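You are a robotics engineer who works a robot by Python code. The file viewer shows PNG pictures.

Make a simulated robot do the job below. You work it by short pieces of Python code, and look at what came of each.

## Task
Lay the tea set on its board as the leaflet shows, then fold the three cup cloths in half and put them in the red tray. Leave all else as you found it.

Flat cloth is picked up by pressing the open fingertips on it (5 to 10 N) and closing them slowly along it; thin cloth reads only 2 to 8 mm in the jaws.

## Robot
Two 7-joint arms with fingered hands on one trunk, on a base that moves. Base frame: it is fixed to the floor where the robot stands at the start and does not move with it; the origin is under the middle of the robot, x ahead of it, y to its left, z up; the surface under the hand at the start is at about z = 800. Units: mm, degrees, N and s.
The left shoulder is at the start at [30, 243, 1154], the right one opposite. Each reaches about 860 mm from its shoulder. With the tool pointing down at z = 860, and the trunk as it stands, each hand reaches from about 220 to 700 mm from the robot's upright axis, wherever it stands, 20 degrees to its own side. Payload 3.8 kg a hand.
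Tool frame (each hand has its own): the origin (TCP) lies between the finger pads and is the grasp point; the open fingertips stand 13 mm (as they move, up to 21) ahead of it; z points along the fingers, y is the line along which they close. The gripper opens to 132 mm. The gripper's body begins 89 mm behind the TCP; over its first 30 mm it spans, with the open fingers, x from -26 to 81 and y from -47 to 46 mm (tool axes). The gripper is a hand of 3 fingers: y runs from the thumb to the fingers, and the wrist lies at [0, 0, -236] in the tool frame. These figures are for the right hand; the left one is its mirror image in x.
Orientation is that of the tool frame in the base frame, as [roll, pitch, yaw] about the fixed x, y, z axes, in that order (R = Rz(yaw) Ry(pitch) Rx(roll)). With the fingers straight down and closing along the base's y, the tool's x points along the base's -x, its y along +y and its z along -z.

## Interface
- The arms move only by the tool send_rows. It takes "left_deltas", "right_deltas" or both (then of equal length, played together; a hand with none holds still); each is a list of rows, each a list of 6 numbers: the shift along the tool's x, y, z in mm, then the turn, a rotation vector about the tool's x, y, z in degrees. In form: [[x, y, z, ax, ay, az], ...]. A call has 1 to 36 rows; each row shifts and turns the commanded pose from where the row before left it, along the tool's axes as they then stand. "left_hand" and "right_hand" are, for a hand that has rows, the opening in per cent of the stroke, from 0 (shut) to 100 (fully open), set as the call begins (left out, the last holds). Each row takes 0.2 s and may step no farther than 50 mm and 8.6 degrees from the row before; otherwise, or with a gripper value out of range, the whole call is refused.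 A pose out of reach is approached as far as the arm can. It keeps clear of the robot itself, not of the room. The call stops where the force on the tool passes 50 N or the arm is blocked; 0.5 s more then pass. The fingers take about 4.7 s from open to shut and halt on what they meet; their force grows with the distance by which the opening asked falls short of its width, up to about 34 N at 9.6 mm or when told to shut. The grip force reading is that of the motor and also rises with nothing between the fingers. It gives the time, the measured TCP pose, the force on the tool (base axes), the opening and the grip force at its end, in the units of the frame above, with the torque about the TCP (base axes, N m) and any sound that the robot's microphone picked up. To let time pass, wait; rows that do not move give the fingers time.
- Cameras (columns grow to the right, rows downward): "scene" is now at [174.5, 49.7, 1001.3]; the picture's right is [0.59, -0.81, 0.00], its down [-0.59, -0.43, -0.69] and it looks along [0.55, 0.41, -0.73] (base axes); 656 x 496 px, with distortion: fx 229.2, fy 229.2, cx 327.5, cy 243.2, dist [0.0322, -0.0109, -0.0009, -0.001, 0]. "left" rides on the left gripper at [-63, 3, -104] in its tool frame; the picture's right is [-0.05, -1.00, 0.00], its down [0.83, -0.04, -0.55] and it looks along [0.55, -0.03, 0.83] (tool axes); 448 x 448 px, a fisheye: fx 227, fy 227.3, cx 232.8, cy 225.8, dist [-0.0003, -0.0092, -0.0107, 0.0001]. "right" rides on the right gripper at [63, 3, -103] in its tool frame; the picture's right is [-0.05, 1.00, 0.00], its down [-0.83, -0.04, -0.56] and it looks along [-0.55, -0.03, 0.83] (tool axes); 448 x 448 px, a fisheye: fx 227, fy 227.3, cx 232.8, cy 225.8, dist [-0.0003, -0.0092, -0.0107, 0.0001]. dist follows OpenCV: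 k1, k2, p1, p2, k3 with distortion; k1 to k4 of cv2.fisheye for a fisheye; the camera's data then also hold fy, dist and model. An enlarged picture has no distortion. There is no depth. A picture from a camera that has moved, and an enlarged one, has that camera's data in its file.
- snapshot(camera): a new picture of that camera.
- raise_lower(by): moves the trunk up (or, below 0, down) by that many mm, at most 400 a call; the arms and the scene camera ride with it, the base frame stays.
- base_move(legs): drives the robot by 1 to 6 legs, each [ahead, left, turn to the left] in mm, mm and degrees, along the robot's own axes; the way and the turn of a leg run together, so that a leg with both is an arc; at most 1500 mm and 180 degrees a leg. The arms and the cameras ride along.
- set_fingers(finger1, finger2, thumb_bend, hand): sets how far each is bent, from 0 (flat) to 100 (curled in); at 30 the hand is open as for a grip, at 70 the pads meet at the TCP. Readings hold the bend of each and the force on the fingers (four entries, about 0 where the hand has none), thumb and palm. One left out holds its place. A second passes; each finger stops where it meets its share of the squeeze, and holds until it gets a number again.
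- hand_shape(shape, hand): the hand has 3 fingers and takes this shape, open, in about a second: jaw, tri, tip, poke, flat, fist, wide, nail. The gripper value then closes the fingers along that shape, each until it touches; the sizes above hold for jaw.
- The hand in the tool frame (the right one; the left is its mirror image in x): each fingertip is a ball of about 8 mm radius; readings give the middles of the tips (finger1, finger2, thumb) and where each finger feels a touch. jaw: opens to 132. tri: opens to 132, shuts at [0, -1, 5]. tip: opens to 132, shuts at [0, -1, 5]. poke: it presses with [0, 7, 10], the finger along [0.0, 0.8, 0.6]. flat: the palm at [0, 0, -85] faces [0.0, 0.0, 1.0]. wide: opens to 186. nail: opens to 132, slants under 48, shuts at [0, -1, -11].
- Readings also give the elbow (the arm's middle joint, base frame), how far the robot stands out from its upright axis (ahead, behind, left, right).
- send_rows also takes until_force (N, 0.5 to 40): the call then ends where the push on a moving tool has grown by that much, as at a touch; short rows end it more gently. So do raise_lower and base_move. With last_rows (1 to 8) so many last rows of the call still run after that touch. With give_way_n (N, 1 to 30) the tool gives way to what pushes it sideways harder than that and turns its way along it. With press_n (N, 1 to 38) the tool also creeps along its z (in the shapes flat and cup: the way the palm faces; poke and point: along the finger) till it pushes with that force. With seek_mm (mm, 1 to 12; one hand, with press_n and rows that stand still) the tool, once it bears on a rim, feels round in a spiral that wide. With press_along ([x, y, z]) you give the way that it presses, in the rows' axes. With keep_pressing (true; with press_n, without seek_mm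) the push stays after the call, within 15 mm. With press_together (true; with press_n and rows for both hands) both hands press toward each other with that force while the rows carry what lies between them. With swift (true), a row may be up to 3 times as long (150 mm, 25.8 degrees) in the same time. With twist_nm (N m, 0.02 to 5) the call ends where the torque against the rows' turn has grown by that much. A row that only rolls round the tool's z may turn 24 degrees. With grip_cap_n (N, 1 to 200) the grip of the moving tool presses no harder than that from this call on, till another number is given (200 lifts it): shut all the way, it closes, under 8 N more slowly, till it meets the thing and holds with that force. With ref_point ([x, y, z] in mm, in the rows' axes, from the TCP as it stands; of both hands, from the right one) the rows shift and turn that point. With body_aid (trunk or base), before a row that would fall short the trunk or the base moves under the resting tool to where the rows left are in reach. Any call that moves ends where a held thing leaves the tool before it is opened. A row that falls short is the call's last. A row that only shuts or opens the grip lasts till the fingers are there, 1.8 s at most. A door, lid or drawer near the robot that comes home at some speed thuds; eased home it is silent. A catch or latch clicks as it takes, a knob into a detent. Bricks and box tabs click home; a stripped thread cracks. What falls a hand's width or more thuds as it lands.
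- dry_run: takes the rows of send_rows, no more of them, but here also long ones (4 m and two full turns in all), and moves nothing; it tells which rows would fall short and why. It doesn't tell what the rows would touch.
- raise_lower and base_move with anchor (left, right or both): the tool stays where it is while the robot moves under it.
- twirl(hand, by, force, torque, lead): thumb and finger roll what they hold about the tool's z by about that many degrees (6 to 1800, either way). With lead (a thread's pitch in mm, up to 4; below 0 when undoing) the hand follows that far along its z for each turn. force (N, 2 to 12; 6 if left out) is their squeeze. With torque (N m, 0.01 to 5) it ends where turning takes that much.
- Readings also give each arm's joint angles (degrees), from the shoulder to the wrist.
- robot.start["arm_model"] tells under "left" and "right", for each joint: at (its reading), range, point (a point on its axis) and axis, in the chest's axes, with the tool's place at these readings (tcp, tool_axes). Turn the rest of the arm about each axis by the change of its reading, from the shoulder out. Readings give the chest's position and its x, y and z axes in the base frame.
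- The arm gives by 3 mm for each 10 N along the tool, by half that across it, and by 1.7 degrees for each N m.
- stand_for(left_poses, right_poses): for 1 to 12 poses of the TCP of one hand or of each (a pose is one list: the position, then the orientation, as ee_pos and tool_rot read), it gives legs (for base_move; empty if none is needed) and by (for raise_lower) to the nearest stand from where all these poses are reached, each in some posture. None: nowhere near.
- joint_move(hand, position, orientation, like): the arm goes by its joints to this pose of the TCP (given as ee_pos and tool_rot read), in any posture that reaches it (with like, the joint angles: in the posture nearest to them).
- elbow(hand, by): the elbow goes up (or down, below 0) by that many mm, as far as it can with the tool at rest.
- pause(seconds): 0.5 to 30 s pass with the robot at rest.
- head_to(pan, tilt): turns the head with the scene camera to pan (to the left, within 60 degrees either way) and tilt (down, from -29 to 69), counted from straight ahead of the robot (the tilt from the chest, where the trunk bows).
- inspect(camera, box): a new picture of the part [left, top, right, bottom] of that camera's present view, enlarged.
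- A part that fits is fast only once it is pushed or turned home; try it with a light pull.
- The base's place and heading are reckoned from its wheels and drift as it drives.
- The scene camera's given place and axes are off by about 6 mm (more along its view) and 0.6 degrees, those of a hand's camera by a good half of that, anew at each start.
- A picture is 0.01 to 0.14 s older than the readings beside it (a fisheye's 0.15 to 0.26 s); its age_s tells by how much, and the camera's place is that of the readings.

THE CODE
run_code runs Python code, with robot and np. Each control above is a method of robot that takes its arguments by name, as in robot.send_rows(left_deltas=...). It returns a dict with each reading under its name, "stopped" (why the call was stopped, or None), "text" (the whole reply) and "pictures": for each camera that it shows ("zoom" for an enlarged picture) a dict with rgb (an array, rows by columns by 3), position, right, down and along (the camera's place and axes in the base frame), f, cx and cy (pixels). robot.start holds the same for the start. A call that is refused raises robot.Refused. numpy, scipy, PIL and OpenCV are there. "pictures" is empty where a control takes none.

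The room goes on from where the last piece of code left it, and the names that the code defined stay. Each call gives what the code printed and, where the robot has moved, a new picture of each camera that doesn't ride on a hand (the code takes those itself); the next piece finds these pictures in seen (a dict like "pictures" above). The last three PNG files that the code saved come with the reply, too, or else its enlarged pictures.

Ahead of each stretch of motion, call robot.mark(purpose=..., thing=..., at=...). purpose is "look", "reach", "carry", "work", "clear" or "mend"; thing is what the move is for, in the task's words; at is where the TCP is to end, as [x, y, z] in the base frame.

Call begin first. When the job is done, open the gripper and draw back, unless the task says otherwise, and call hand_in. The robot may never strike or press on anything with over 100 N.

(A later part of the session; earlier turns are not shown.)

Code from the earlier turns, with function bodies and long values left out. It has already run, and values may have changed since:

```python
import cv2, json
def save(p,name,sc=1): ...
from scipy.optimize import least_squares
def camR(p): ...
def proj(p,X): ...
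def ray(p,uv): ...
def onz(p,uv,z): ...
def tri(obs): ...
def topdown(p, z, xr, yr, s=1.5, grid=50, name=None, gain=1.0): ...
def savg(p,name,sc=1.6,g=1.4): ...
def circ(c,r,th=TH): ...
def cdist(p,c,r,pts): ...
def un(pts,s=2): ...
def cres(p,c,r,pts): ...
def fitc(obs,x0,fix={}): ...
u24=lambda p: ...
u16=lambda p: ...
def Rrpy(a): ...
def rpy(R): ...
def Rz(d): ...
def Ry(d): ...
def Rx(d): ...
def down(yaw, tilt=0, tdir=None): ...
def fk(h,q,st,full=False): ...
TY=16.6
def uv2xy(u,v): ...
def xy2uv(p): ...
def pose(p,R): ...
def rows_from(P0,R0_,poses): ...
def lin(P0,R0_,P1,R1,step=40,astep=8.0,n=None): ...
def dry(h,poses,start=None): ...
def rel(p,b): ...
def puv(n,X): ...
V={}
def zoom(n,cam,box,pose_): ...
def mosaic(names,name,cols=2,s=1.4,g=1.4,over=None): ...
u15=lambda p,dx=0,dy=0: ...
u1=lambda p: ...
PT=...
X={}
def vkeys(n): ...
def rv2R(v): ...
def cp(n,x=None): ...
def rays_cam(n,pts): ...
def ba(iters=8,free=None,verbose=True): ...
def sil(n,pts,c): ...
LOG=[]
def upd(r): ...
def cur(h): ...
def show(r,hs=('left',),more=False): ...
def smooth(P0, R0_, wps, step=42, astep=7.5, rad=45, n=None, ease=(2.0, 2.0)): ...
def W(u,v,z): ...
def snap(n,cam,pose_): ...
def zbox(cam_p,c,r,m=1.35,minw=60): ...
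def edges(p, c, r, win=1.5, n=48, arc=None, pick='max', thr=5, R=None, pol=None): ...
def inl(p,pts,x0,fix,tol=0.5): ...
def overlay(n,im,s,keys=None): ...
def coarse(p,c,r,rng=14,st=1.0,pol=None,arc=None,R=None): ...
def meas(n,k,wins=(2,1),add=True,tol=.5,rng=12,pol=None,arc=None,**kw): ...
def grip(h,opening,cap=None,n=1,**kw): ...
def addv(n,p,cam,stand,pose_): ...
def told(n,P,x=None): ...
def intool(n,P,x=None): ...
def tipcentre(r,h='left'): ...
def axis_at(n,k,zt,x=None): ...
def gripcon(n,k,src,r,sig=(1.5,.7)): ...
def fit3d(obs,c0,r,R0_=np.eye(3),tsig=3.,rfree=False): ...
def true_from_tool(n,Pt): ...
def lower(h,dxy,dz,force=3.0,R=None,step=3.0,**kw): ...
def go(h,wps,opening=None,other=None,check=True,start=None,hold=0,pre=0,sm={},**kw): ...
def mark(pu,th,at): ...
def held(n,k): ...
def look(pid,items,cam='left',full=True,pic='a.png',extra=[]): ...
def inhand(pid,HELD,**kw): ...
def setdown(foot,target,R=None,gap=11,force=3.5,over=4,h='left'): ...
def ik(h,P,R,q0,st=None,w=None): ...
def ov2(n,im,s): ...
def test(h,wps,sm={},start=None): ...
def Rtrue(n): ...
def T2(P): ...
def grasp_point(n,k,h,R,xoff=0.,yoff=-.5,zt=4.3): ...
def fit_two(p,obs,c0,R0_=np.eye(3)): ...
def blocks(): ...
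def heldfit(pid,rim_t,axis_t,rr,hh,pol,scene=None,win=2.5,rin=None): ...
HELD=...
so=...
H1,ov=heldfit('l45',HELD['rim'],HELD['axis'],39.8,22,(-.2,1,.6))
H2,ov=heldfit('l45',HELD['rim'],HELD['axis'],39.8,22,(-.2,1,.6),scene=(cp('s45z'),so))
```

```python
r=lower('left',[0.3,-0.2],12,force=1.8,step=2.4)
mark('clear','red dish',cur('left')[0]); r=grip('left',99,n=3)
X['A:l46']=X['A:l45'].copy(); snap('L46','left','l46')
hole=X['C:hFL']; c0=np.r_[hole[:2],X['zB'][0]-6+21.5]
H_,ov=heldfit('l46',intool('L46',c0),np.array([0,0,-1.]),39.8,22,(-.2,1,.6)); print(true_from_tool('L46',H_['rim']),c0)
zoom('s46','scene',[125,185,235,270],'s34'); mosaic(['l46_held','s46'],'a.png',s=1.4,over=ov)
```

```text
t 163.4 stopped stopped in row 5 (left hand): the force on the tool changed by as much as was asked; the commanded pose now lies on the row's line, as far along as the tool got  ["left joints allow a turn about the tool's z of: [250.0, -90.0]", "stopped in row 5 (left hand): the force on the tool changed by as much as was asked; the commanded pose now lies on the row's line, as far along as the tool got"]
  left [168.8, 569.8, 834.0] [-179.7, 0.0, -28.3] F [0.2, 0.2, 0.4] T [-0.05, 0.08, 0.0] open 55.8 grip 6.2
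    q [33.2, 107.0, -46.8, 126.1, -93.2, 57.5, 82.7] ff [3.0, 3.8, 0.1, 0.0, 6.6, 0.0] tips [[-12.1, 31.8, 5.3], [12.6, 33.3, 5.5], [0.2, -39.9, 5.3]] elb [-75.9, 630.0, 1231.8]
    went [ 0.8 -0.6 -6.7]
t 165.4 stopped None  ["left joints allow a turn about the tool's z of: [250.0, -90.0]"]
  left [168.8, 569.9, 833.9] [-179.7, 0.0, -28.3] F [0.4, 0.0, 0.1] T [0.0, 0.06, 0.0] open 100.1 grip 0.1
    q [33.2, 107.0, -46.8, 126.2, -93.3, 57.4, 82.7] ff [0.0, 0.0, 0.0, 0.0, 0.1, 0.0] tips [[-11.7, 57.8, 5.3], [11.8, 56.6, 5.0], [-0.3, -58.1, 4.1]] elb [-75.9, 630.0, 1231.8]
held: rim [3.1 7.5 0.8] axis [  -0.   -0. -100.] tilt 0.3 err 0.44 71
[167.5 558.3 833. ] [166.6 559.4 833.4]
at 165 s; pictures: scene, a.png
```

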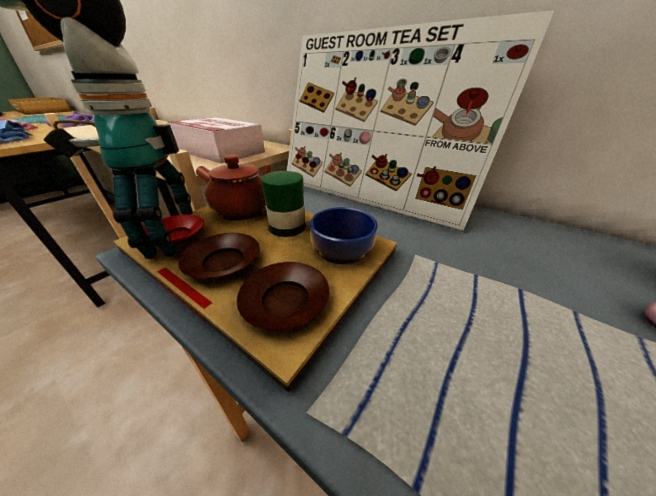

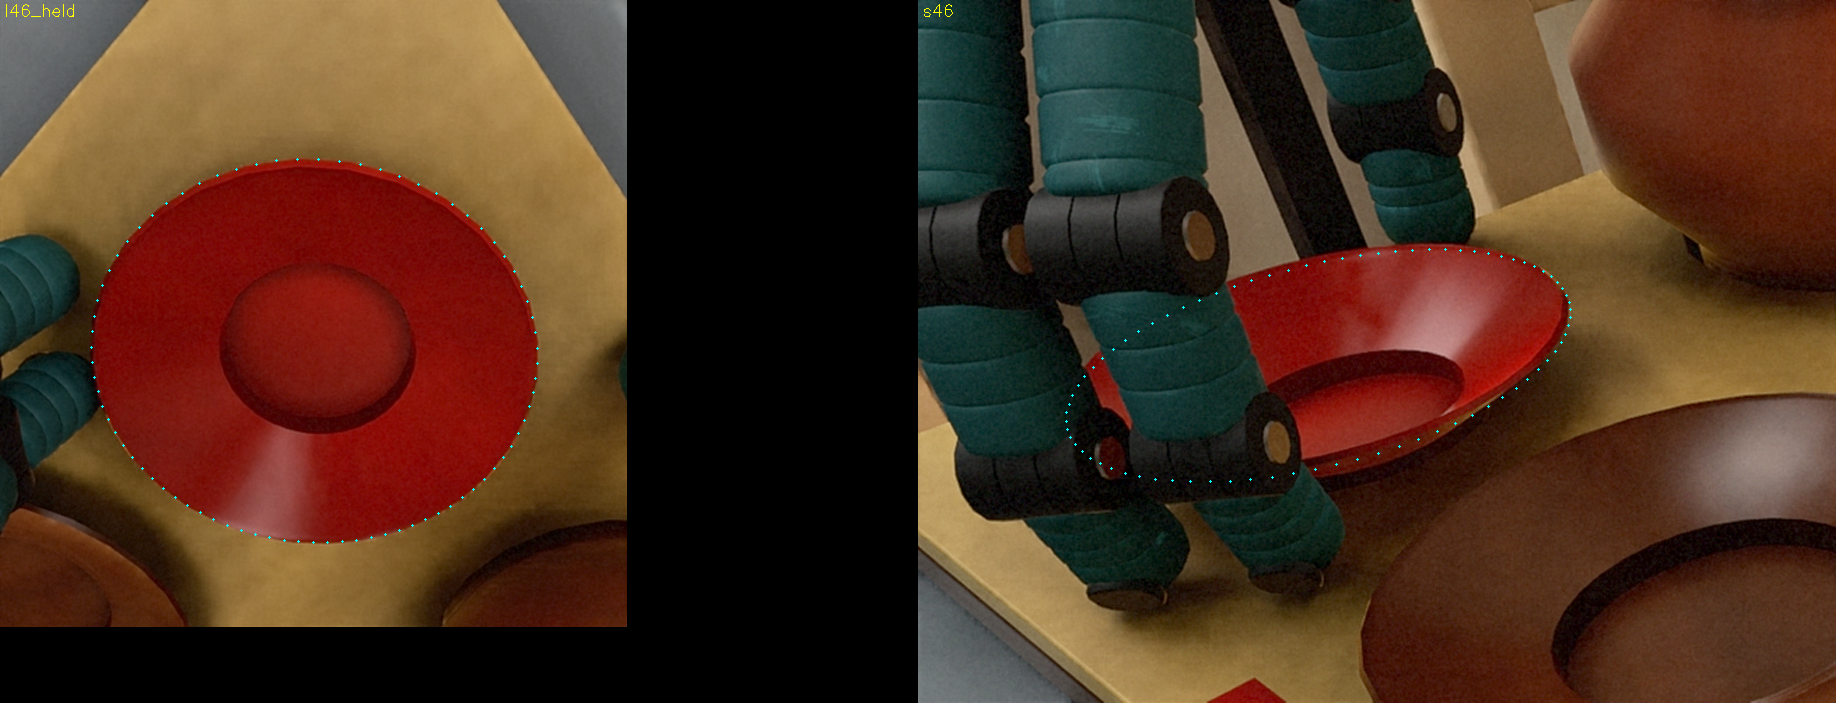

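```python
X['C:dFL']=np.r_[true_from_tool('L46',H_['rim']),39.8]
def sweet_mask(n,c):
    p=cp(n); im=p['rgb'].astype(float); uv=proj(p,c); rad=24*p['f']/np.linalg.norm(c-p['position'])*1.6
    yy,xx=np.mgrid[:im.shape[0],:im.shape[1]]
    m=((im[...,0]-im[...,1])/(im[...,0]+5)>.16)&(im[...,0]>30)&(im[...,0]>im[...,2]*1.15)&(np.hypot(xx-uv[0],yy-uv[1])<rad)
    m=cv2.morphologyEx(m.astype(np.uint8),cv2.MORPH_OPEN,np.ones((3,3),np.uint8)); cs,_=cv2.findContours(m,cv2.RETR_EXTERNAL,cv2.CHAIN_APPROX_NONE)
    cc=max(cs,key=cv2.contourArea)[:,0].astype(float); ce=cc.mean(0); cc+=.5*(cc-ce)/np.linalg.norm(cc-ce,axis=1)[:,None]; return cc[::max(1,len(cc)//40)]
c=X['P:sweet']; obs=[(cp(n),sweet_mask(n,c)) for n in ['s4_mid','s2_mid','r0_mid','l7_clid']]
def f(q):
    o=[]; S=np.array([1/q[3],1/q[3],1/q[4]])
    for p,pts in obs:
        d=ray(p,pts)*S; d/=np.linalg.norm(d,axis=1)[:,None]; e=(q[:3]-p['position'])*S; o.append((np.linalg.norm(np.cross(e,d),axis=1)-1)*18)
    return np.concatenate(o)
s_=least_squares(f,np.r_[c,19,13],loss='soft_l1',f_scale=.5); print(s_.x,np.sqrt((s_.fun**2).mean()),X['zT'],xy2uv(s_.x))
SW=s_.x
print('dish floor',fitc([(cp('l41_dish'),u1([(222,303),(180,291),(265,291)]))],np.r_[X['C:dish'][:2],804,19],fix={'x':X['C:dish'][0],'y':X['C:dish'][1],'r':19.0}),'recess top',fitc([(cp('l41_dish'),u1([(222,314),(154,248),(290,248),(222,183)]))],np.r_[X['C:dish'][:2],809,19],fix={'x':X['C:dish'][0],'y':X['C:dish'][1]}))
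c=X['C:sauc2']; print('saucer floor',fitc([(cp('l37_sauc2'),u1([(223,315),(180,302),(268,302)]))],np.r_[c[:2],804,24.5],fix={'x':c[0],'y':c[1],'r':24.4}),'recess top',fitc([(cp('l37_sauc2'),u1([(223,324),(149,254),(298,254),(223,181)]))],np.r_[c[:2],809,24],fix={'x':c[0],'y':c[1]}))
savg(V['s4_mid']['p'],'a.png',1.2)
```

```text
[547.   78.3 810.1  19.7  16.1] 0.5392011056102669 [799.] [546.6 -81.3]
dish floor (array([462.4, 444.1, 804.6,  19. ]), 0.44) recess top (array([462.4, 444.1, 810.5,  19. ]), 0.18)
saucer floor (array([395.9, 648.4, 805.3,  24.4]), 0.32) recess top (array([395.9, 648.4, 810.8,  24.7]), 0.13)
at 165 s; pictures: a.png
```

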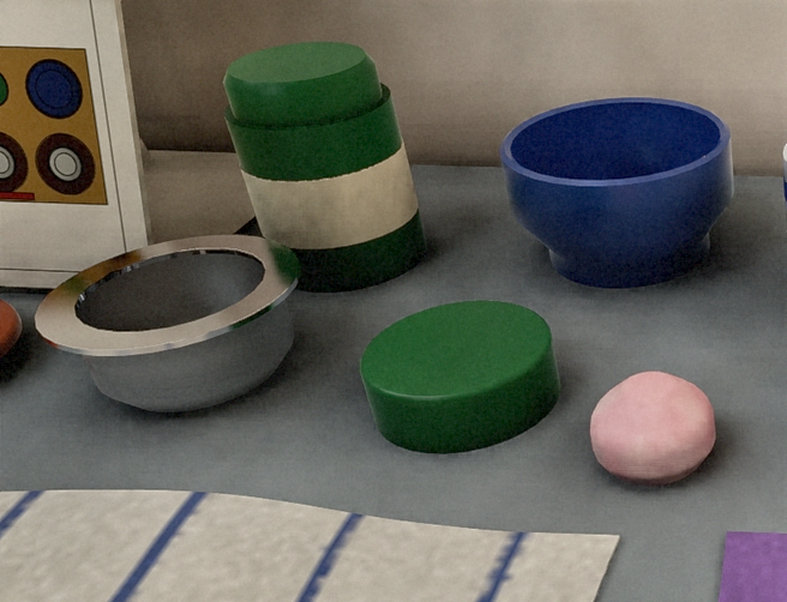

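```python
P0,Rc=cur('left'); mark('clear','red dish',P0+[0,0,100])
r=go('left',[(P0+Rc@[1,5,-12],Rc),(P0+Rc@[1,5,-70],Rc),(W(345,470,945),Rc)],sm=dict(rad=10,ease=(2.5,2),step=30))
cb=X['C:cupB_rim']; mark('reach','cup',[cb[0],cb[1],849])
r=upd(robot.base_move(legs=[[19,-186,0]])); show(r); print(r['robot x, y, heading'],xy2uv(r['robot x, y, heading']))
STAND=4; X['B:4']=X['B:3'].copy()
Rs=down(TY-37); s=T2(cb)
wp=[(W(480,-20,945),down(TY-41)),(np.r_[s[:2],940],Rs),(s+[0,0,42],Rs)]
print(test('left',wp+[(s+[0,0,-25],Rs)],sm=dict(rad=28,ease=(2.5,3))))
r=go('left',wp,opening=78,hold=2,sm=dict(rad=28,ease=(2.5,3)))
if r:
    snap('L47','left','l47'); mosaic(['L47'],'a.png',s=2,cols=1,over=lambda n,im,s:overlay(n,im,s,['cupA_rim','cupB_rim']))
```

```text
t 167.3 stopped None  ["left joints allow a turn about the tool's z of: [250.0, -90.0]"]
  left [196.0, 549.6, 945.1] [-179.7, 0.0, -28.2] F [0.0, -0.1, 0.1] T [0.02, -0.01, 0.0] open 100.1 grip 0.0
    q [42.0, 112.8, -35.2, 128.0, -77.0, 71.2, 81.5] ff [0.0, 0.0, 0.0, 0.0, 0.1, 0.0] tips [[-11.7, 57.8, 5.3], [11.8, 56.6, 5.0], [-0.3, -58.1, 4.1]] elb [-82.2, 617.1, 1270.9]
    err [-0.3  0.6  0.1] 7 rows
t 169.9 stopped None  []
  left [269.1, 370.9, 945.3] [-179.7, 0.0, -28.2] F [0.1, -0.2, 0.1] T [0.02, 0.0, 0.0] open 100.1 grip 0.1
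    q [42.0, 112.8, -35.2, 128.1, -77.1, 71.2, 81.6] ff [0.0, 0.0, 0.0, 0.0, 0.0, 0.1] tips [[-11.7, 57.8, 5.3], [11.8, 56.6, 5.0], [-0.3, -58.1, 4.1]] elb [-9.1, 439.1, 1271.0]
[69.7, -103.5, 16.6] [  37.2 -119.1]
(17, 'every row is in reach')
t 173.6 stopped None  ["left joints allow a turn about the tool's z of: [290.0, -50.0]"]
  left [586.4, -11.2, 904.0] [179.9, -0.1, -20.5] F [0.0, -0.1, 0.4] T [0.01, 0.0, 0.0] open 77.4 grip 0.1
    q [95.9, 17.6, -64.5, 64.6, -101.5, 93.9, 118.0] ff [0.0, 0.0, 0.0, 0.1, 0.0, 0.1] tips [[-11.7, 47.1, 5.0], [12.4, 47.0, 5.1], [0.3, -48.0, 3.8]] elb [367.9, 193.1, 1125.0]
    err [-0.6 -0.1  0.8] 18 rows
at 174 s; pictures: scene, a.png
```

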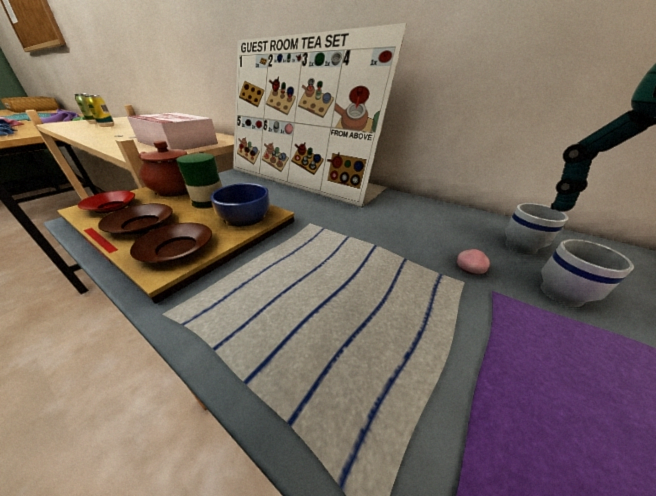

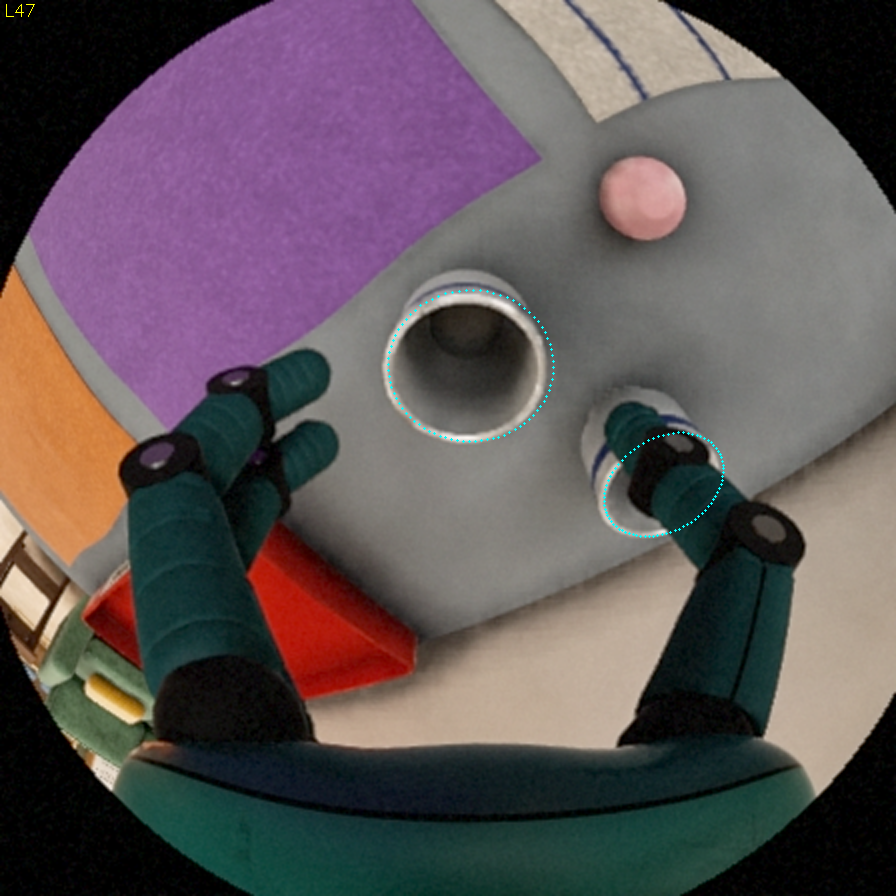

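```python
snap('S47','scene','s47')
PT['pBL']+=[('L47',un([(542,158)])),('S47',u1([(493.5,292)]))]; PT['sBR']+=[('L47',un([(597,124)])),('S47',u1([(464.5,281)]))]
PT['sFL'].append(('S47',u1([(163,314.5)]))); PT['sBL'].append(('S47',u1([(311,223)]))); PT['bBR'].append(('S47',u1([(294.5,211)])))
look('s47',{'cupB_rim':dict(pol=(-1,-1,-1),rng=5),'cupA_rim':dict(pol=(-1,-1,-1),rng=5)},cam='scene',pic=None)
look('l47',{'cupB_rim':dict(pol=(-1,-1,-1))},pic=None); print(X['B:4'],X['C:cupB_rim'],X['C:cupA_rim'])
Pg=grasp_point('L47','cupB_rim',44,Rs,0,0.5,4.4); print(Pg)
r=go('left',[(Pg,Rs)],sm=dict(step=18,ease=(1.5,2.5)))
if r and not r['stopped']:
    r=grip('left',0,cap=10); print(r.get('left_touch'))
    X['C:cupB_g']=X['C:cupB_rim'].copy(); X['A:l48']=X['A:l47'].copy()
    look('l48',{'cupB_g':dict(pol=(-1,-1,-1),rng=4)},full=False,extra=['L48'])
    gripcon('l48_cupB_g','cupB_g','cupB_rim',r,sig=(1.0,.7)); ba(); HELD=held('L48','cupB_g'); print(HELD)
```

```text
cupB_rim s47_cupB_rim 42 pts; shift [ 0.2 -3.4] free r 29.1 vs 29.2 rms 0.23
cupA_rim s47_cupA_rim 41 pts; shift [ 0.9 -3.3] free r 29.1 vs 29.0 rms 0.19
cost 256 last step 0.01 worst [(1.7, ('P', 'bBR', 'L23')), (1.6, ('P', 'pBL', 'L1')), (1.5, ('P', 'bBR', 'S47')), (1.4, ('P', 'bBL', 'L0')), (1.3, ('C', 'bowl_foot', 's1_mid')), (1.3, ('P', 'sBL', 'S0'))]
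A [-0.1  0.2  0.3 -0.   0.   0. ] M [-4.3 -2.3 10.2  0.   0.3 -0.5]
cupB_rim l47_cupB_rim 45 pts; shift [0.5 0. ] free r 28.9 vs 29.1 rms 0.05
cost 257 last step 0.01 worst [(1.7, ('P', 'bBR', 'L23')), (1.6, ('P', 'pBL', 'L1')), (1.5, ('P', 'bBR', 'S47')), (1.4, ('P', 'bBL', 'L0')), (1.3, ('C', 'bowl_foot', 's1_mid')), (1.3, ('P', 'sBL', 'S0'))]
A [ 0.1 -0.8  0.4 -0.1 -0.1  0. ] M [-2.2 -0.3  0.1 -0.1  0.2 -0.5]
[-1.7  0.3  0. ] [586.7 -13.7 860.7  29.1] [662.9  53.5 860.8  29.1]
[588.2 -12.7 846.7]
t 175.1 stopped None  ["left joints allow a turn about the tool's z of: [290.0, -60.0]"]
  left [589.0, -12.1, 846.2] [179.9, -0.1, -20.5] F [0.1, 0.3, -0.1] T [-0.05, 0.01, 0.0] open 77.4 grip 0.1
    q [91.8, 14.9, -67.5, 60.8, -104.4, 88.6, 116.1] ff [0.0, 0.0, 0.1, 0.1, 0.0, 0.0] tips [[-11.7, 47.1, 5.0], [12.4, 47.0, 5.1], [0.3, -48.0, 3.8]] elb [364.0, 185.1, 1096.8]
    err [ 0.8  0.6 -0.5] 6 rows
t 176.9 stopped None  ["left joints allow a turn about the tool's z of: [290.0, -60.0]"]
  left [588.9, -12.0, 846.1] [179.9, -0.1, -20.5] F [0.0, 0.5, -0.1] T [-0.08, -0.01, 0.0] open 50.4 grip 9.8
    q [91.8, 15.0, -67.5, 60.8, -104.4, 88.6, 116.1] ff [4.3, 4.3, 0.1, 0.0, 8.6, 0.0] tips [[-11.7, 32.8, 5.7], [11.7, 32.5, 5.4], [-0.7, -34.3, 3.9]] elb [364.0, 185.1, 1096.8]
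[[-10.1, 28.4, 5.1], [10.2, 27.7, 6.1], [-0.8, -27.9, 4.7]]
cupB_g l48_cupB_g 39 pts; shift [0.4 0.1] free r 29.2 vs 29.1 rms 0.08
cost 1 last step 0.0 worst [(0.2, ('prior', 'A:l48')), (0.1, ('C', 'cupB_g', 'l48_cupB_g'))]
A [-0.  -0.9  0.4 -0.  -0.  -0. ] M [-2.2 -0.3  0.1 -0.1  0.2 -0.5]
tips centre [-0.4  0.2  4.7] r 34.5  camera says [-0.1  1.3  4.7]
cost 281 last step 0.02 worst [(1.6, ('P', 'bBR', 'L23')), (1.5, ('P', 'pBL', 'L1')), (1.5, ('P', 'bBR', 'S47')), (1.4, ('P', 'bBL', 'L0')), (1.3, ('C', 'bowl_foot', 's1_mid')), (1.3, ('E', 'grip', 'pot_in_g'))]
{'foot': array([-0.3,  1. , 47.6]), 'rim': array([ -0.1,   1.1, -14.3]), 'r': np.float64(29.113775268834917), 'h': np.float64(61.88404667185205)}
at 177 s; pictures: scene, a.png
```

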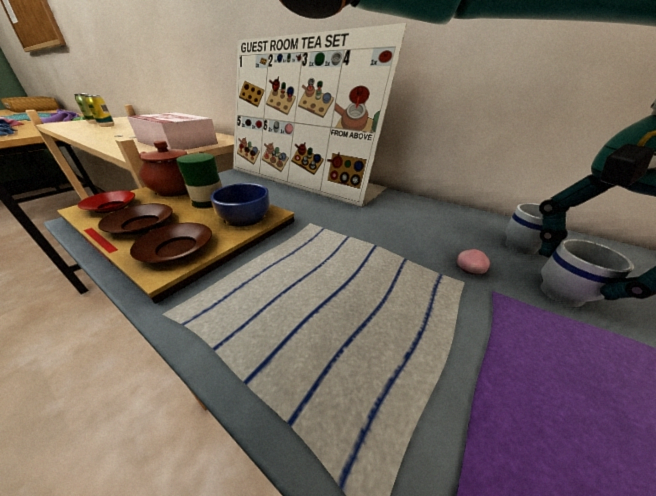

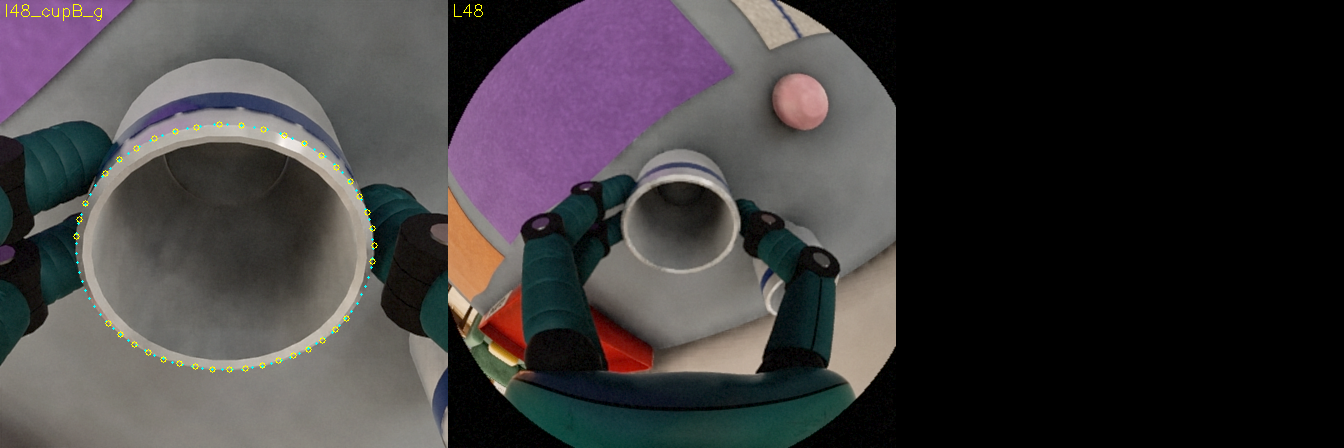

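```python
P0,Rc=cur('left'); Rq=down(TY-40); tg=np.r_[X['C:sFM'][:2],X['zB'][0]-6+6.3]; Pq=T2(tg)+[0,0,12]-Rq@HELD['foot']; print(Pq)
wp=[(P0+np.r_[uv2xy(-5,3),62],Rc),(W(375,130,915),Rq),(W(328,300,915),Rq),(np.r_[Pq[:2],912],Rq),(Pq,Rq)]
mark('carry','cup',Pq+[0,0,-12])
r=go('left',wp,hold=2,sm=dict(step=38,rad=34,ease=(3,4)))
if r:
    look('l49',{'dFL':dict(pol=(-.2,1,.6)),'sFM':dict(pol=(.5,1,.6),arc=(80,230))},full=False,extra=['L49'])
    f0=true_from_tool('L49',HELD['foot']); print(f0,tg)
    zoom('s49','scene',[90,170,200,250],'s47'); mosaic(['s49'],'b.png',s=1.4,cols=1)
```

```text
[203.3 456.3 877.8]
t 181.8 stopped None  ["left joints allow a turn about the tool's z of: [240.0, -100.0]"]
  left [201.7, 454.7, 879.5] [-179.8, 0.1, -23.3] F [-0.1, -0.5, -0.5] T [0.08, -0.03, 0.0] open 50.4 grip 10.1
    q [43.7, 121.3, -62.0, 121.7, -77.0, 51.0, 66.1] ff [5.1, 4.8, 0.0, 0.0, 9.7, 0.1] tips [[-11.7, 32.8, 5.7], [11.7, 32.5, 5.4], [-0.7, -34.3, 3.9]] elb [-33.1, 422.1, 1298.0]
    err [-1.6 -1.6  1.7] 24 rows
dFL l49_dFL 41 pts; shift [-0.3  1.7] free r 40.0 vs 39.8 rms 0.21
sFM l49_sFM 48 pts; shift [-0.5  0.4] free r 48.0 vs 47.7 rms 0.09
cost 3 last step 0.0 worst [(0.3, ('prior', 'A:l49')), (0.2, ('C', 'dFL', 'l49_dFL')), (0.1, ('C', 'sFM', 'l49_sFM'))]
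A [ 0.4 -0.3 -1.4 -0.1 -0.1  0. ] M [-2.  -0.3  0.  -0.1  0.2 -0.5]
[199.8 454.1 830.5] [200.9 455.9 818.2]
at 182 s; pictures: scene, a.png, b.png
```

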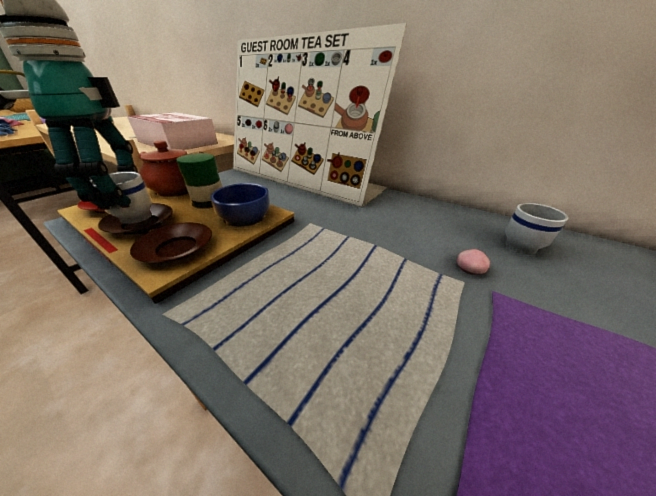

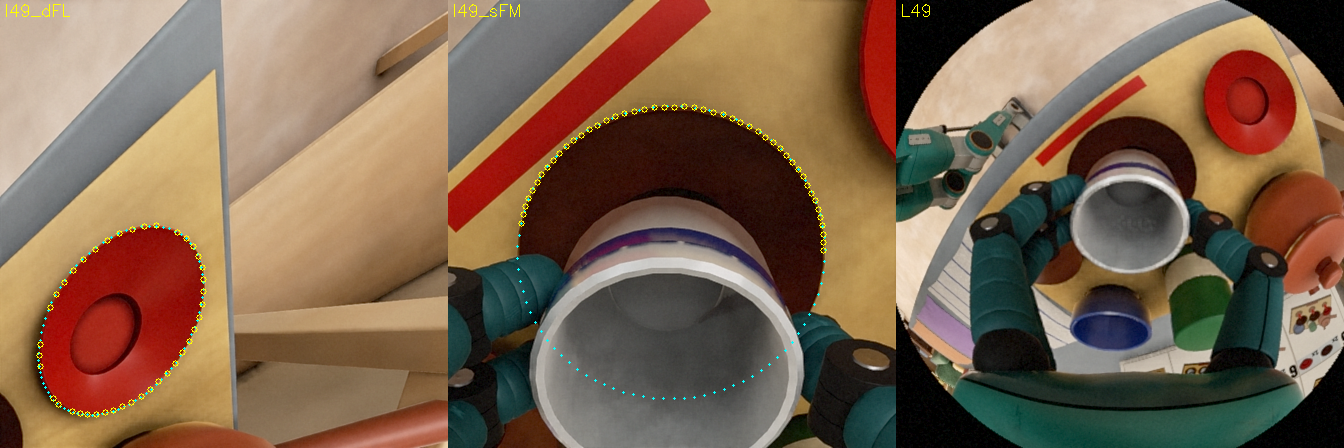

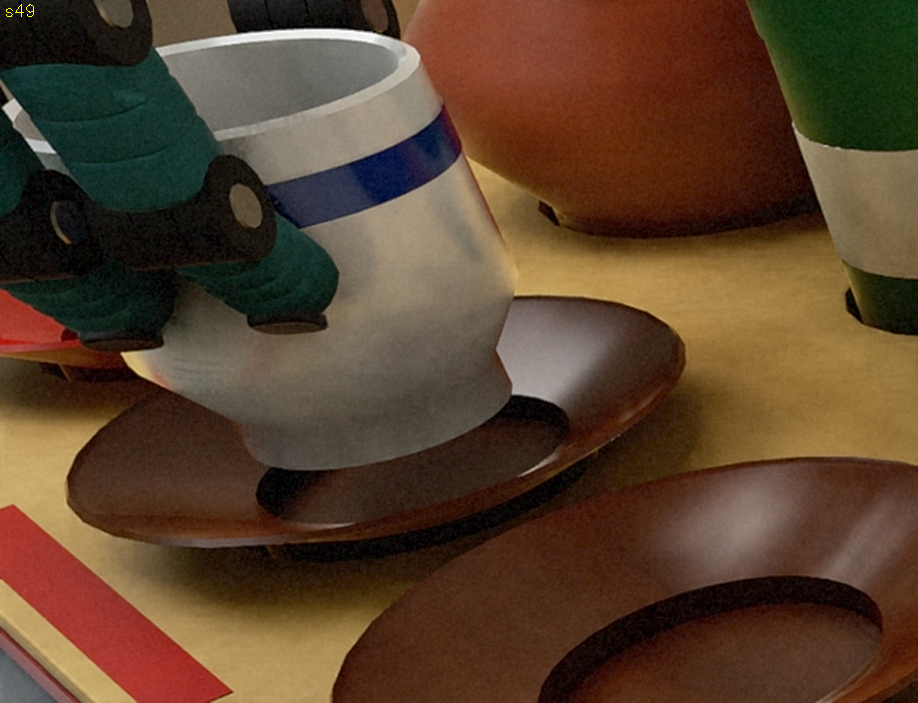

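```python
r=lower('left',[1.1,1.8],17,force=2.5,step=2.8)
went=LOG[-2]['left_ee_pos'][2]-r['left_ee_pos'][2]
if went>10.5:
    P0,Rc=cur('left'); mark('clear','cup',P0); r=grip('left',78)
    ca=X['C:cupA_rim']; Rs=down(TY-27,13,TY-27); s=T2(np.r_[ca[:2],843]); mark('reach','cup',s+[0,0,4])
    wp=[(P0+[0,0,58],Rc),(W(400,200,935),down(TY-36)),(W(590,-100,930),down(TY-28,11,TY-27)),(s-Rs[:,2]*55,Rs)]
    print(test('left',wp+[(s+Rs[:,2]*8,Rs)],sm=dict(rad=28,ease=(2.5,3))))
    r=go('left',wp,hold=2,sm=dict(rad=28,ease=(2.5,3)))
    if r:
        look('l50',{'cupA_rim':dict(pol=(-1,-1,-1))},extra=['L50'],full=False)
        zoom('s50','scene',[90,160,200,250],'s47'); mosaic(['s50'],'b.png',s=1.4,cols=1)
```

```text
t 184.0 stopped stopped in row 7 (left hand): the force on the tool changed by as much as was asked; the commanded pose now lies on the row's line, as far along as the tool got  ["left joints allow a turn about the tool's z of: [240.0, -100.0]", "stopped in row 7 (left hand): the force on the tool changed by as much as was asked; the commanded pose now lies on the row's line, as far along as the tool got"]
  left [202.8, 456.9, 864.2] [-179.8, 0.2, -23.3] F [0.0, -0.4, 0.7] T [0.01, 0.03, -0.01] open 50.8 grip 9.9
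    q [42.5, 119.2, -62.5, 120.6, -79.1, 49.9, 67.1] ff [5.2, 5.0, 0.0, 0.0, 9.8, 0.1] tips [[-11.7, 32.8, 5.7], [11.7, 32.5, 5.4], [-0.7, -34.3, 3.9]] elb [-28.1, 428.0, 1287.9]
    went [  1.1   2.2 -15.3]
t 185.2 stopped None  ["left joints allow a turn about the tool's z of: [240.0, -100.0]"]
  left [202.8, 456.9, 864.2] [-179.7, 0.2, -23.3] F [0.3, -0.2, 0.2] T [0.03, 0.04, 0.0] open 76.7 grip 0.0
    q [42.5, 119.2, -62.5, 120.7, -79.2, 49.9, 67.2] ff [0.1, 0.1, 0.0, 0.0, 0.0, 0.1] tips [[-12.5, 47.4, 4.9], [12.0, 46.3, 5.0], [0.2, -47.4, 3.8]] elb [-28.0, 426.9, 1288.0]
(21, 'every row is in reach')
t 189.4 stopped None  ["left joints allow a turn about the tool's z of: [290.0, -70.0]"]
  left [652.8, 54.9, 898.4] [179.9, -12.9, -10.6] F [-0.1, 0.3, 0.2] T [-0.05, -0.02, -0.01] open 77.0 grip 0.0
    q [90.6, 23.6, -59.1, 64.4, -112.3, 84.4, 119.3] ff [0.1, 0.0, 0.0, 0.0, 0.0, 0.0] tips [[-12.5, 47.4, 4.9], [12.3, 47.2, 4.7], [0.2, -47.4, 3.8]] elb [355.0, 233.0, 1106.9]
    err [ 0.3 -0.5  1.8] 21 rows
cupA_rim l50_cupA_rim 48 pts; shift [1.  1.3] free r 29.0 vs 29.1 rms 0.05
cost 1 last step 0.0 worst [(0.3, ('prior', 'A:l50')), (0.1, ('C', 'cupA_rim', 'l50_cupA_rim'))]
A [-1.  -1.1  0.1 -0.1  0.  -0. ] M [-2.  -0.3  0.  -0.1  0.2 -0.5]
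at 189 s; pictures: scene, a.png, b.png
```

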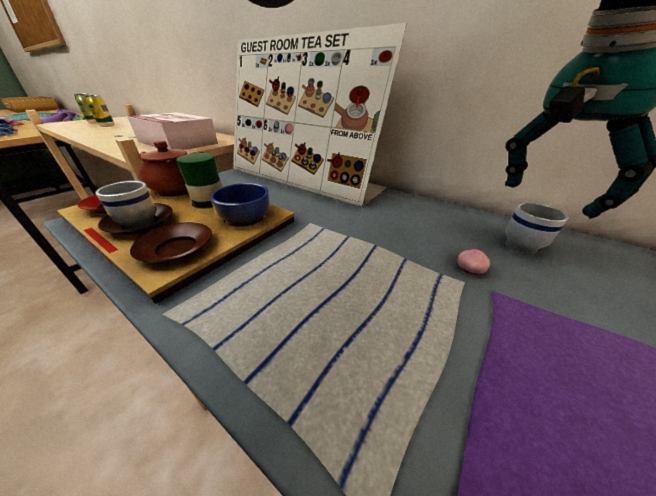

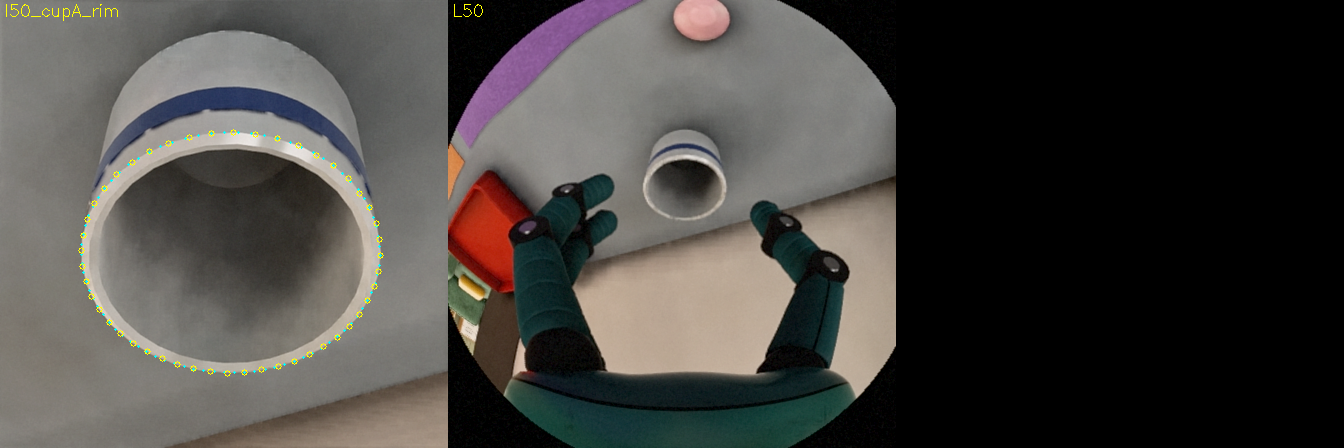

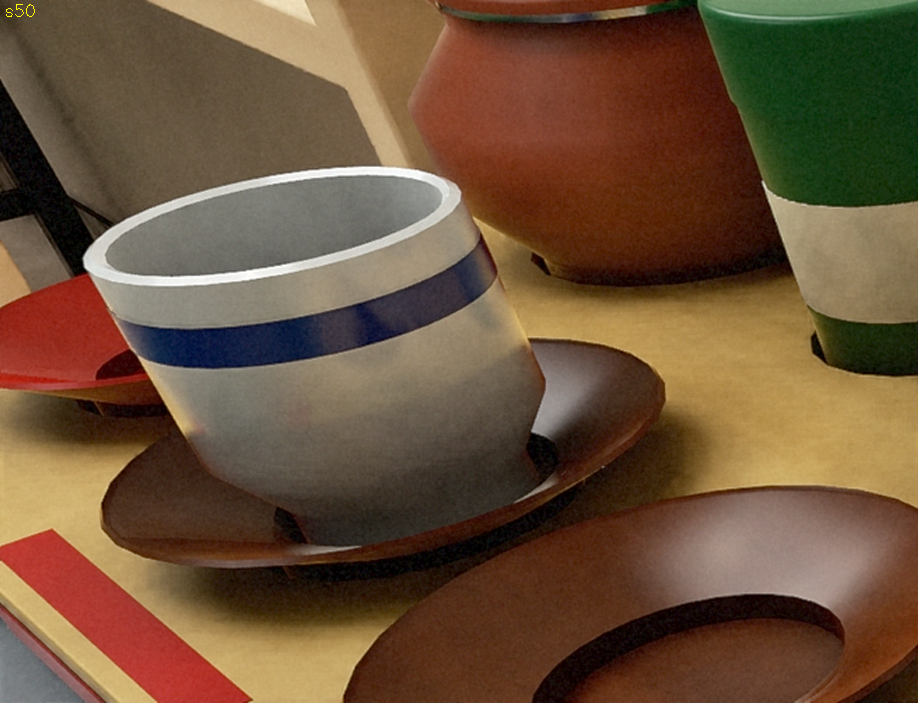

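```python
Pg=grasp_point('L50','cupA_rim',43,Rs,0,0.7,4.4); print(Pg)
r=go('left',[(Pg,Rs)],sm=dict(step=18,ease=(1.5,2.5)))
if r and not r['stopped']:
    r=grip('left',0,cap=10); print(r.get('left_touch'))
    X['C:cupA_g']=X['C:cupA_rim'].copy(); X['A:l51']=X['A:l50'].copy()
    look('l51',{'cupA_g':dict(pol=(-1,-1,-1),rng=4)},full=False,pic=None)
    gripcon('l51_cupA_g','cupA_g','cupA_rim',r,sig=(1.0,.7)); ba(); HELD=held('L51','cupA_g'); print(HELD)
    P0,Rc=cur('left'); Rq=Rz(-62)@Rc; tg=np.r_[X['C:sFR'][:2],X['zB'][0]-6+5.5]; Pq=T2(tg)+[0,0,13]-Rq@HELD['foot']; print(Pq)
    wp=[(P0+np.r_[uv2xy(-8,4),62],Rc),(W(400,130,912),Rz(-48)@Rc),(np.r_[Pq[:2],910],Rq),(Pq,Rq)]
    mark('carry','cup',Pq+[0,0,-13])
    r=go('left',wp,hold=2,sm=dict(step=38,rad=34,ease=(3,4)))
    if r:
        look('l52',{'sFR':dict(pol=(.5,1,.6),arc=(40,170))},full=False,extra=['L52'])
        f0=true_from_tool('L52',HELD['foot']); print(f0,tg)
        zoom('s52','scene',[115,195,225,280],'s47'); mosaic(['s52'],'b.png',s=1.4,cols=1)
```

```text
[664.8  55.3 846.1]
t 190.7 stopped None  ["left joints allow a turn about the tool's z of: [290.0, -60.0]"]
  left [664.2, 56.0, 845.3] [179.7, -13.2, -10.1] F [-0.1, 0.0, -0.1] T [-0.01, -0.03, 0.01] open 77.0 grip 0.1
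    q [87.6, 20.0, -61.1, 57.3, -114.5, 78.2, 116.2] ff [0.1, 0.0, 0.0, 0.0, 0.1, 0.0] tips [[-12.5, 47.4, 4.9], [12.3, 47.2, 4.7], [0.2, -47.4, 3.8]] elb [353.9, 218.0, 1084.2]
    err [-0.6  0.7 -0.8] 5 rows
t 192.6 stopped None  ["left joints allow a turn about the tool's z of: [290.0, -60.0]"]
  left [664.3, 56.2, 845.6] [179.7, -13.2, -10.1] F [0.0, 0.3, 0.0] T [-0.03, -0.02, 0.0] open 50.4 grip 9.6
    q [87.6, 20.0, -61.1, 57.3, -114.5, 78.2, 116.3] ff [4.5, 4.5, 0.0, 0.0, 9.0, 0.0] tips [[-12.3, 32.9, 5.3], [11.8, 32.8, 4.6], [0.6, -33.6, 3.7]] elb [353.9, 218.0, 1084.2]
[[-8.9, 28.4, 6.3], [11.4, 27.6, 5.4], [1.3, -28.2, 4.0]]
cupA_g l51_cupA_g 43 pts; shift [-1.2  1.2] free r 29.0 vs 29.1 rms 0.1
cost 2 last step 0.0 worst [(0.5, ('prior', 'A:l51')), (0.1, ('C', 'cupA_g', 'l51_cupA_g'))]
A [-0.1 -2.1  0.3 -0.1  0.  -0. ] M [-2.  -0.3  0.  -0.1  0.2 -0.5]
tips centre [-0.4  0.7  4.3] r 34.3  camera says [-0.4  0.6  4.3]
cost 262 last step 9.48 worst [(1.7, ('P', 'bBR', 'L23')), (1.6, ('P', 'pBL', 'L1')), (1.5, ('P', 'bBR', 'S47')), (1.4, ('P', 'bBL', 'L0')), (1.4, ('C', 'bowl_foot', 's1_mid')), (1.3, ('P', 'sBL', 'S0'))]
{'foot': array([-10.2,   0.3,  45.9]), 'rim': array([  4. ,   0.7, -14.4]), 'r': np.float64(29.048802822628176), 'h': np.float64(61.894757499311254)}
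[234.2 349.1 877.4]
t 197.1 stopped None  ["left joints allow a turn about the tool's z of: [190.0, -150.0]"]
  left [233.9, 348.8, 878.9] [179.4, -12.8, -71.8] F [0.0, 0.3, -0.9] T [-0.05, -0.01, 0.0] open 50.0 grip 9.4
    q [36.9, 117.6, -50.9, 129.3, -69.1, 47.7, 22.9] ff [4.4, 4.7, 0.0, 0.0, 9.0, 0.0] tips [[-12.3, 32.9, 5.3], [11.8, 32.8, 4.6], [0.6, -33.6, 3.7]] elb [-20.1, 431.1, 1285.0]
    err [-0.3 -0.3  1.5] 22 rows
sFR l52_sFR 48 pts; shift [0.1 0.2] free r 48.0 vs 47.7 rms 0.09
cost 0 last step 0.0 worst [(0.1, ('prior', 'A:l52')), (0.1, ('C', 'sFR', 'l52_sFR'))]
A [-0.1 -0.3 -0.5 -0.   0.  -0. ] M [-2.  -0.3  0.  -0.1  0.2 -0.5]
[231.2 348.2 831.4] [231.9 348.6 817.4]
at 197 s; pictures: scene, a.png, b.png
```

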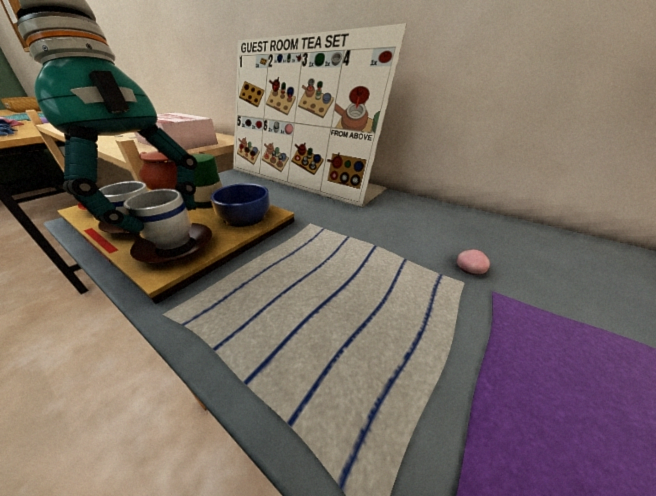

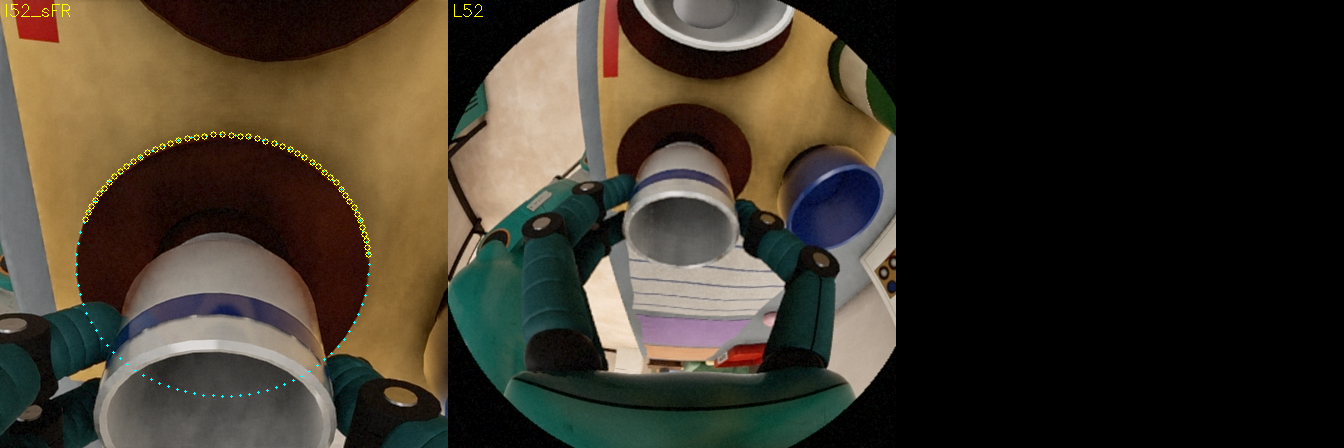

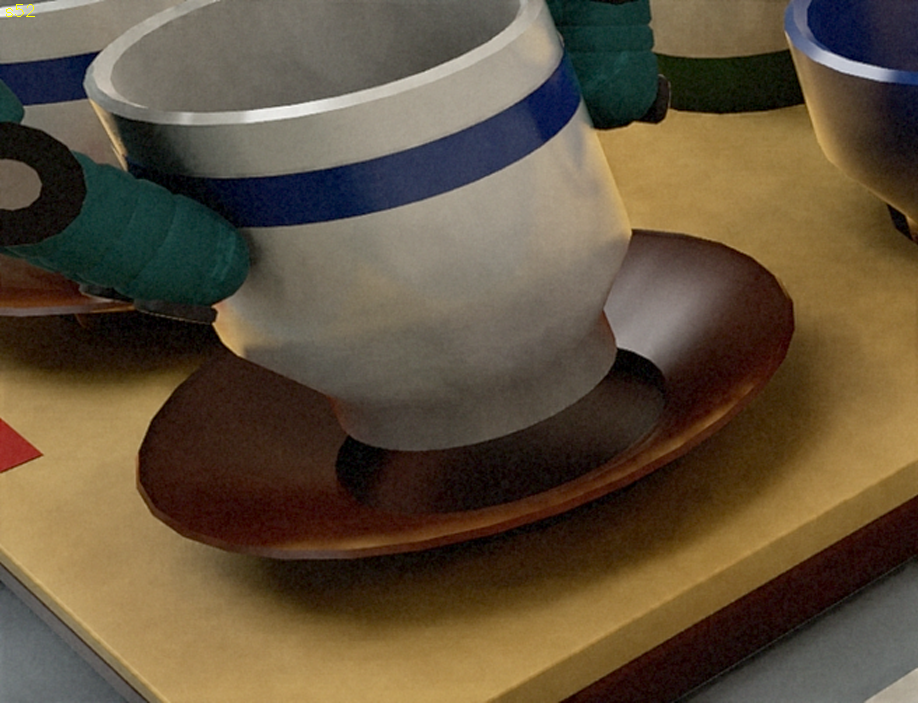

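```python
r=lower('left',[0.7,0.4],19,force=2.5,step=2.8)
went=LOG[-2]['left_ee_pos'][2]-r['left_ee_pos'][2]
if went>12:
    P0,Rc=cur('left'); mark('clear','cup',P0); r=grip('left',76)
    Rs=down(TY-12); s=T2(np.r_[SW[:2],813]); mark('reach','pink sweet',s+[0,0,4])
    wp=[(P0-Rc[:,2]*55,Rc),(W(450,80,925),down(TY-45,5,TY-70)),(s+[0,0,85],Rs),(s+[0,0,42],Rs)]
    print(test('left',wp+[(s+[0,0,-10],Rs)],sm=dict(rad=28,ease=(2.5,3))))
    r=go('left',wp,hold=2,sm=dict(rad=28,ease=(2.5,3)))
    if r:
        snap('L53','left','l53'); zoom('l53_sw','left',zbox(cp('L53'),SW[:3],30),'l53')
        zoom('s53','scene',[60,130,300,300],'s47'); mosaic(['L53','l53_sw','s53'],'b.png',s=1.3,cols=2)
```

```text
t 199.1 stopped stopped in row 7 (left hand): the force on the tool changed by as much as was asked; the commanded pose now lies on the row's line, as far along as the tool got  ["left joints allow a turn about the tool's z of: [190.0, -150.0]", "stopped in row 7 (left hand): the force on the tool changed by as much as was asked; the commanded pose now lies on the row's line, as far along as the tool got"]
  left [235.0, 349.1, 864.0] [179.6, -13.2, -71.8] F [0.2, 0.2, 0.7] T [-0.02, 0.03, 0.0] open 50.0 grip 10.3
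    q [35.6, 115.5, -51.5, 128.5, -71.4, 46.4, 23.6] ff [4.3, 5.6, 0.0, 0.0, 10.0, 0.1] tips [[-12.3, 32.9, 5.3], [11.8, 32.8, 4.6], [0.6, -33.6, 3.7]] elb [-16.1, 436.1, 1274.0]
    went [  1.1   0.3 -14.9]
t 200.3 stopped None  ["left joints allow a turn about the tool's z of: [190.0, -150.0]"]
  left [234.9, 349.1, 863.9] [179.7, -13.2, -71.9] F [0.3, 0.2, 0.4] T [-0.03, 0.04, -0.01] open 75.6 grip 0.2
    q [35.6, 115.5, -51.5, 128.5, -71.4, 46.3, 23.6] ff [0.0, 0.1, 0.0, 0.1, 0.0, 0.1] tips [[-11.7, 45.7, 4.8], [11.8, 46.2, 5.2], [0.2, -47.2, 4.9]] elb [-16.1, 436.1, 1274.0]
(17, 'every row is in reach')
t 204.0 stopped None  ["left joints allow a turn about the tool's z of: [310.0, -30.0]"]
  left [548.2, 76.3, 853.7] [-179.9, 0.0, 4.4] F [0.0, 0.2, 0.4] T [-0.04, 0.0, 0.0] open 76.0 grip 0.0
    q [82.3, 30.2, -59.5, 81.8, -108.5, 95.4, 142.3] ff [0.0, 0.0, 0.0, 0.0, 0.0, 0.1] tips [[-11.7, 45.7, 4.8], [11.8, 46.2, 5.2], [0.2, -47.2, 4.9]] elb [328.0, 278.1, 1072.0]
    err [-0.7 -1.8 -1.3] 18 rows
at 204 s; pictures: scene, b.png
```

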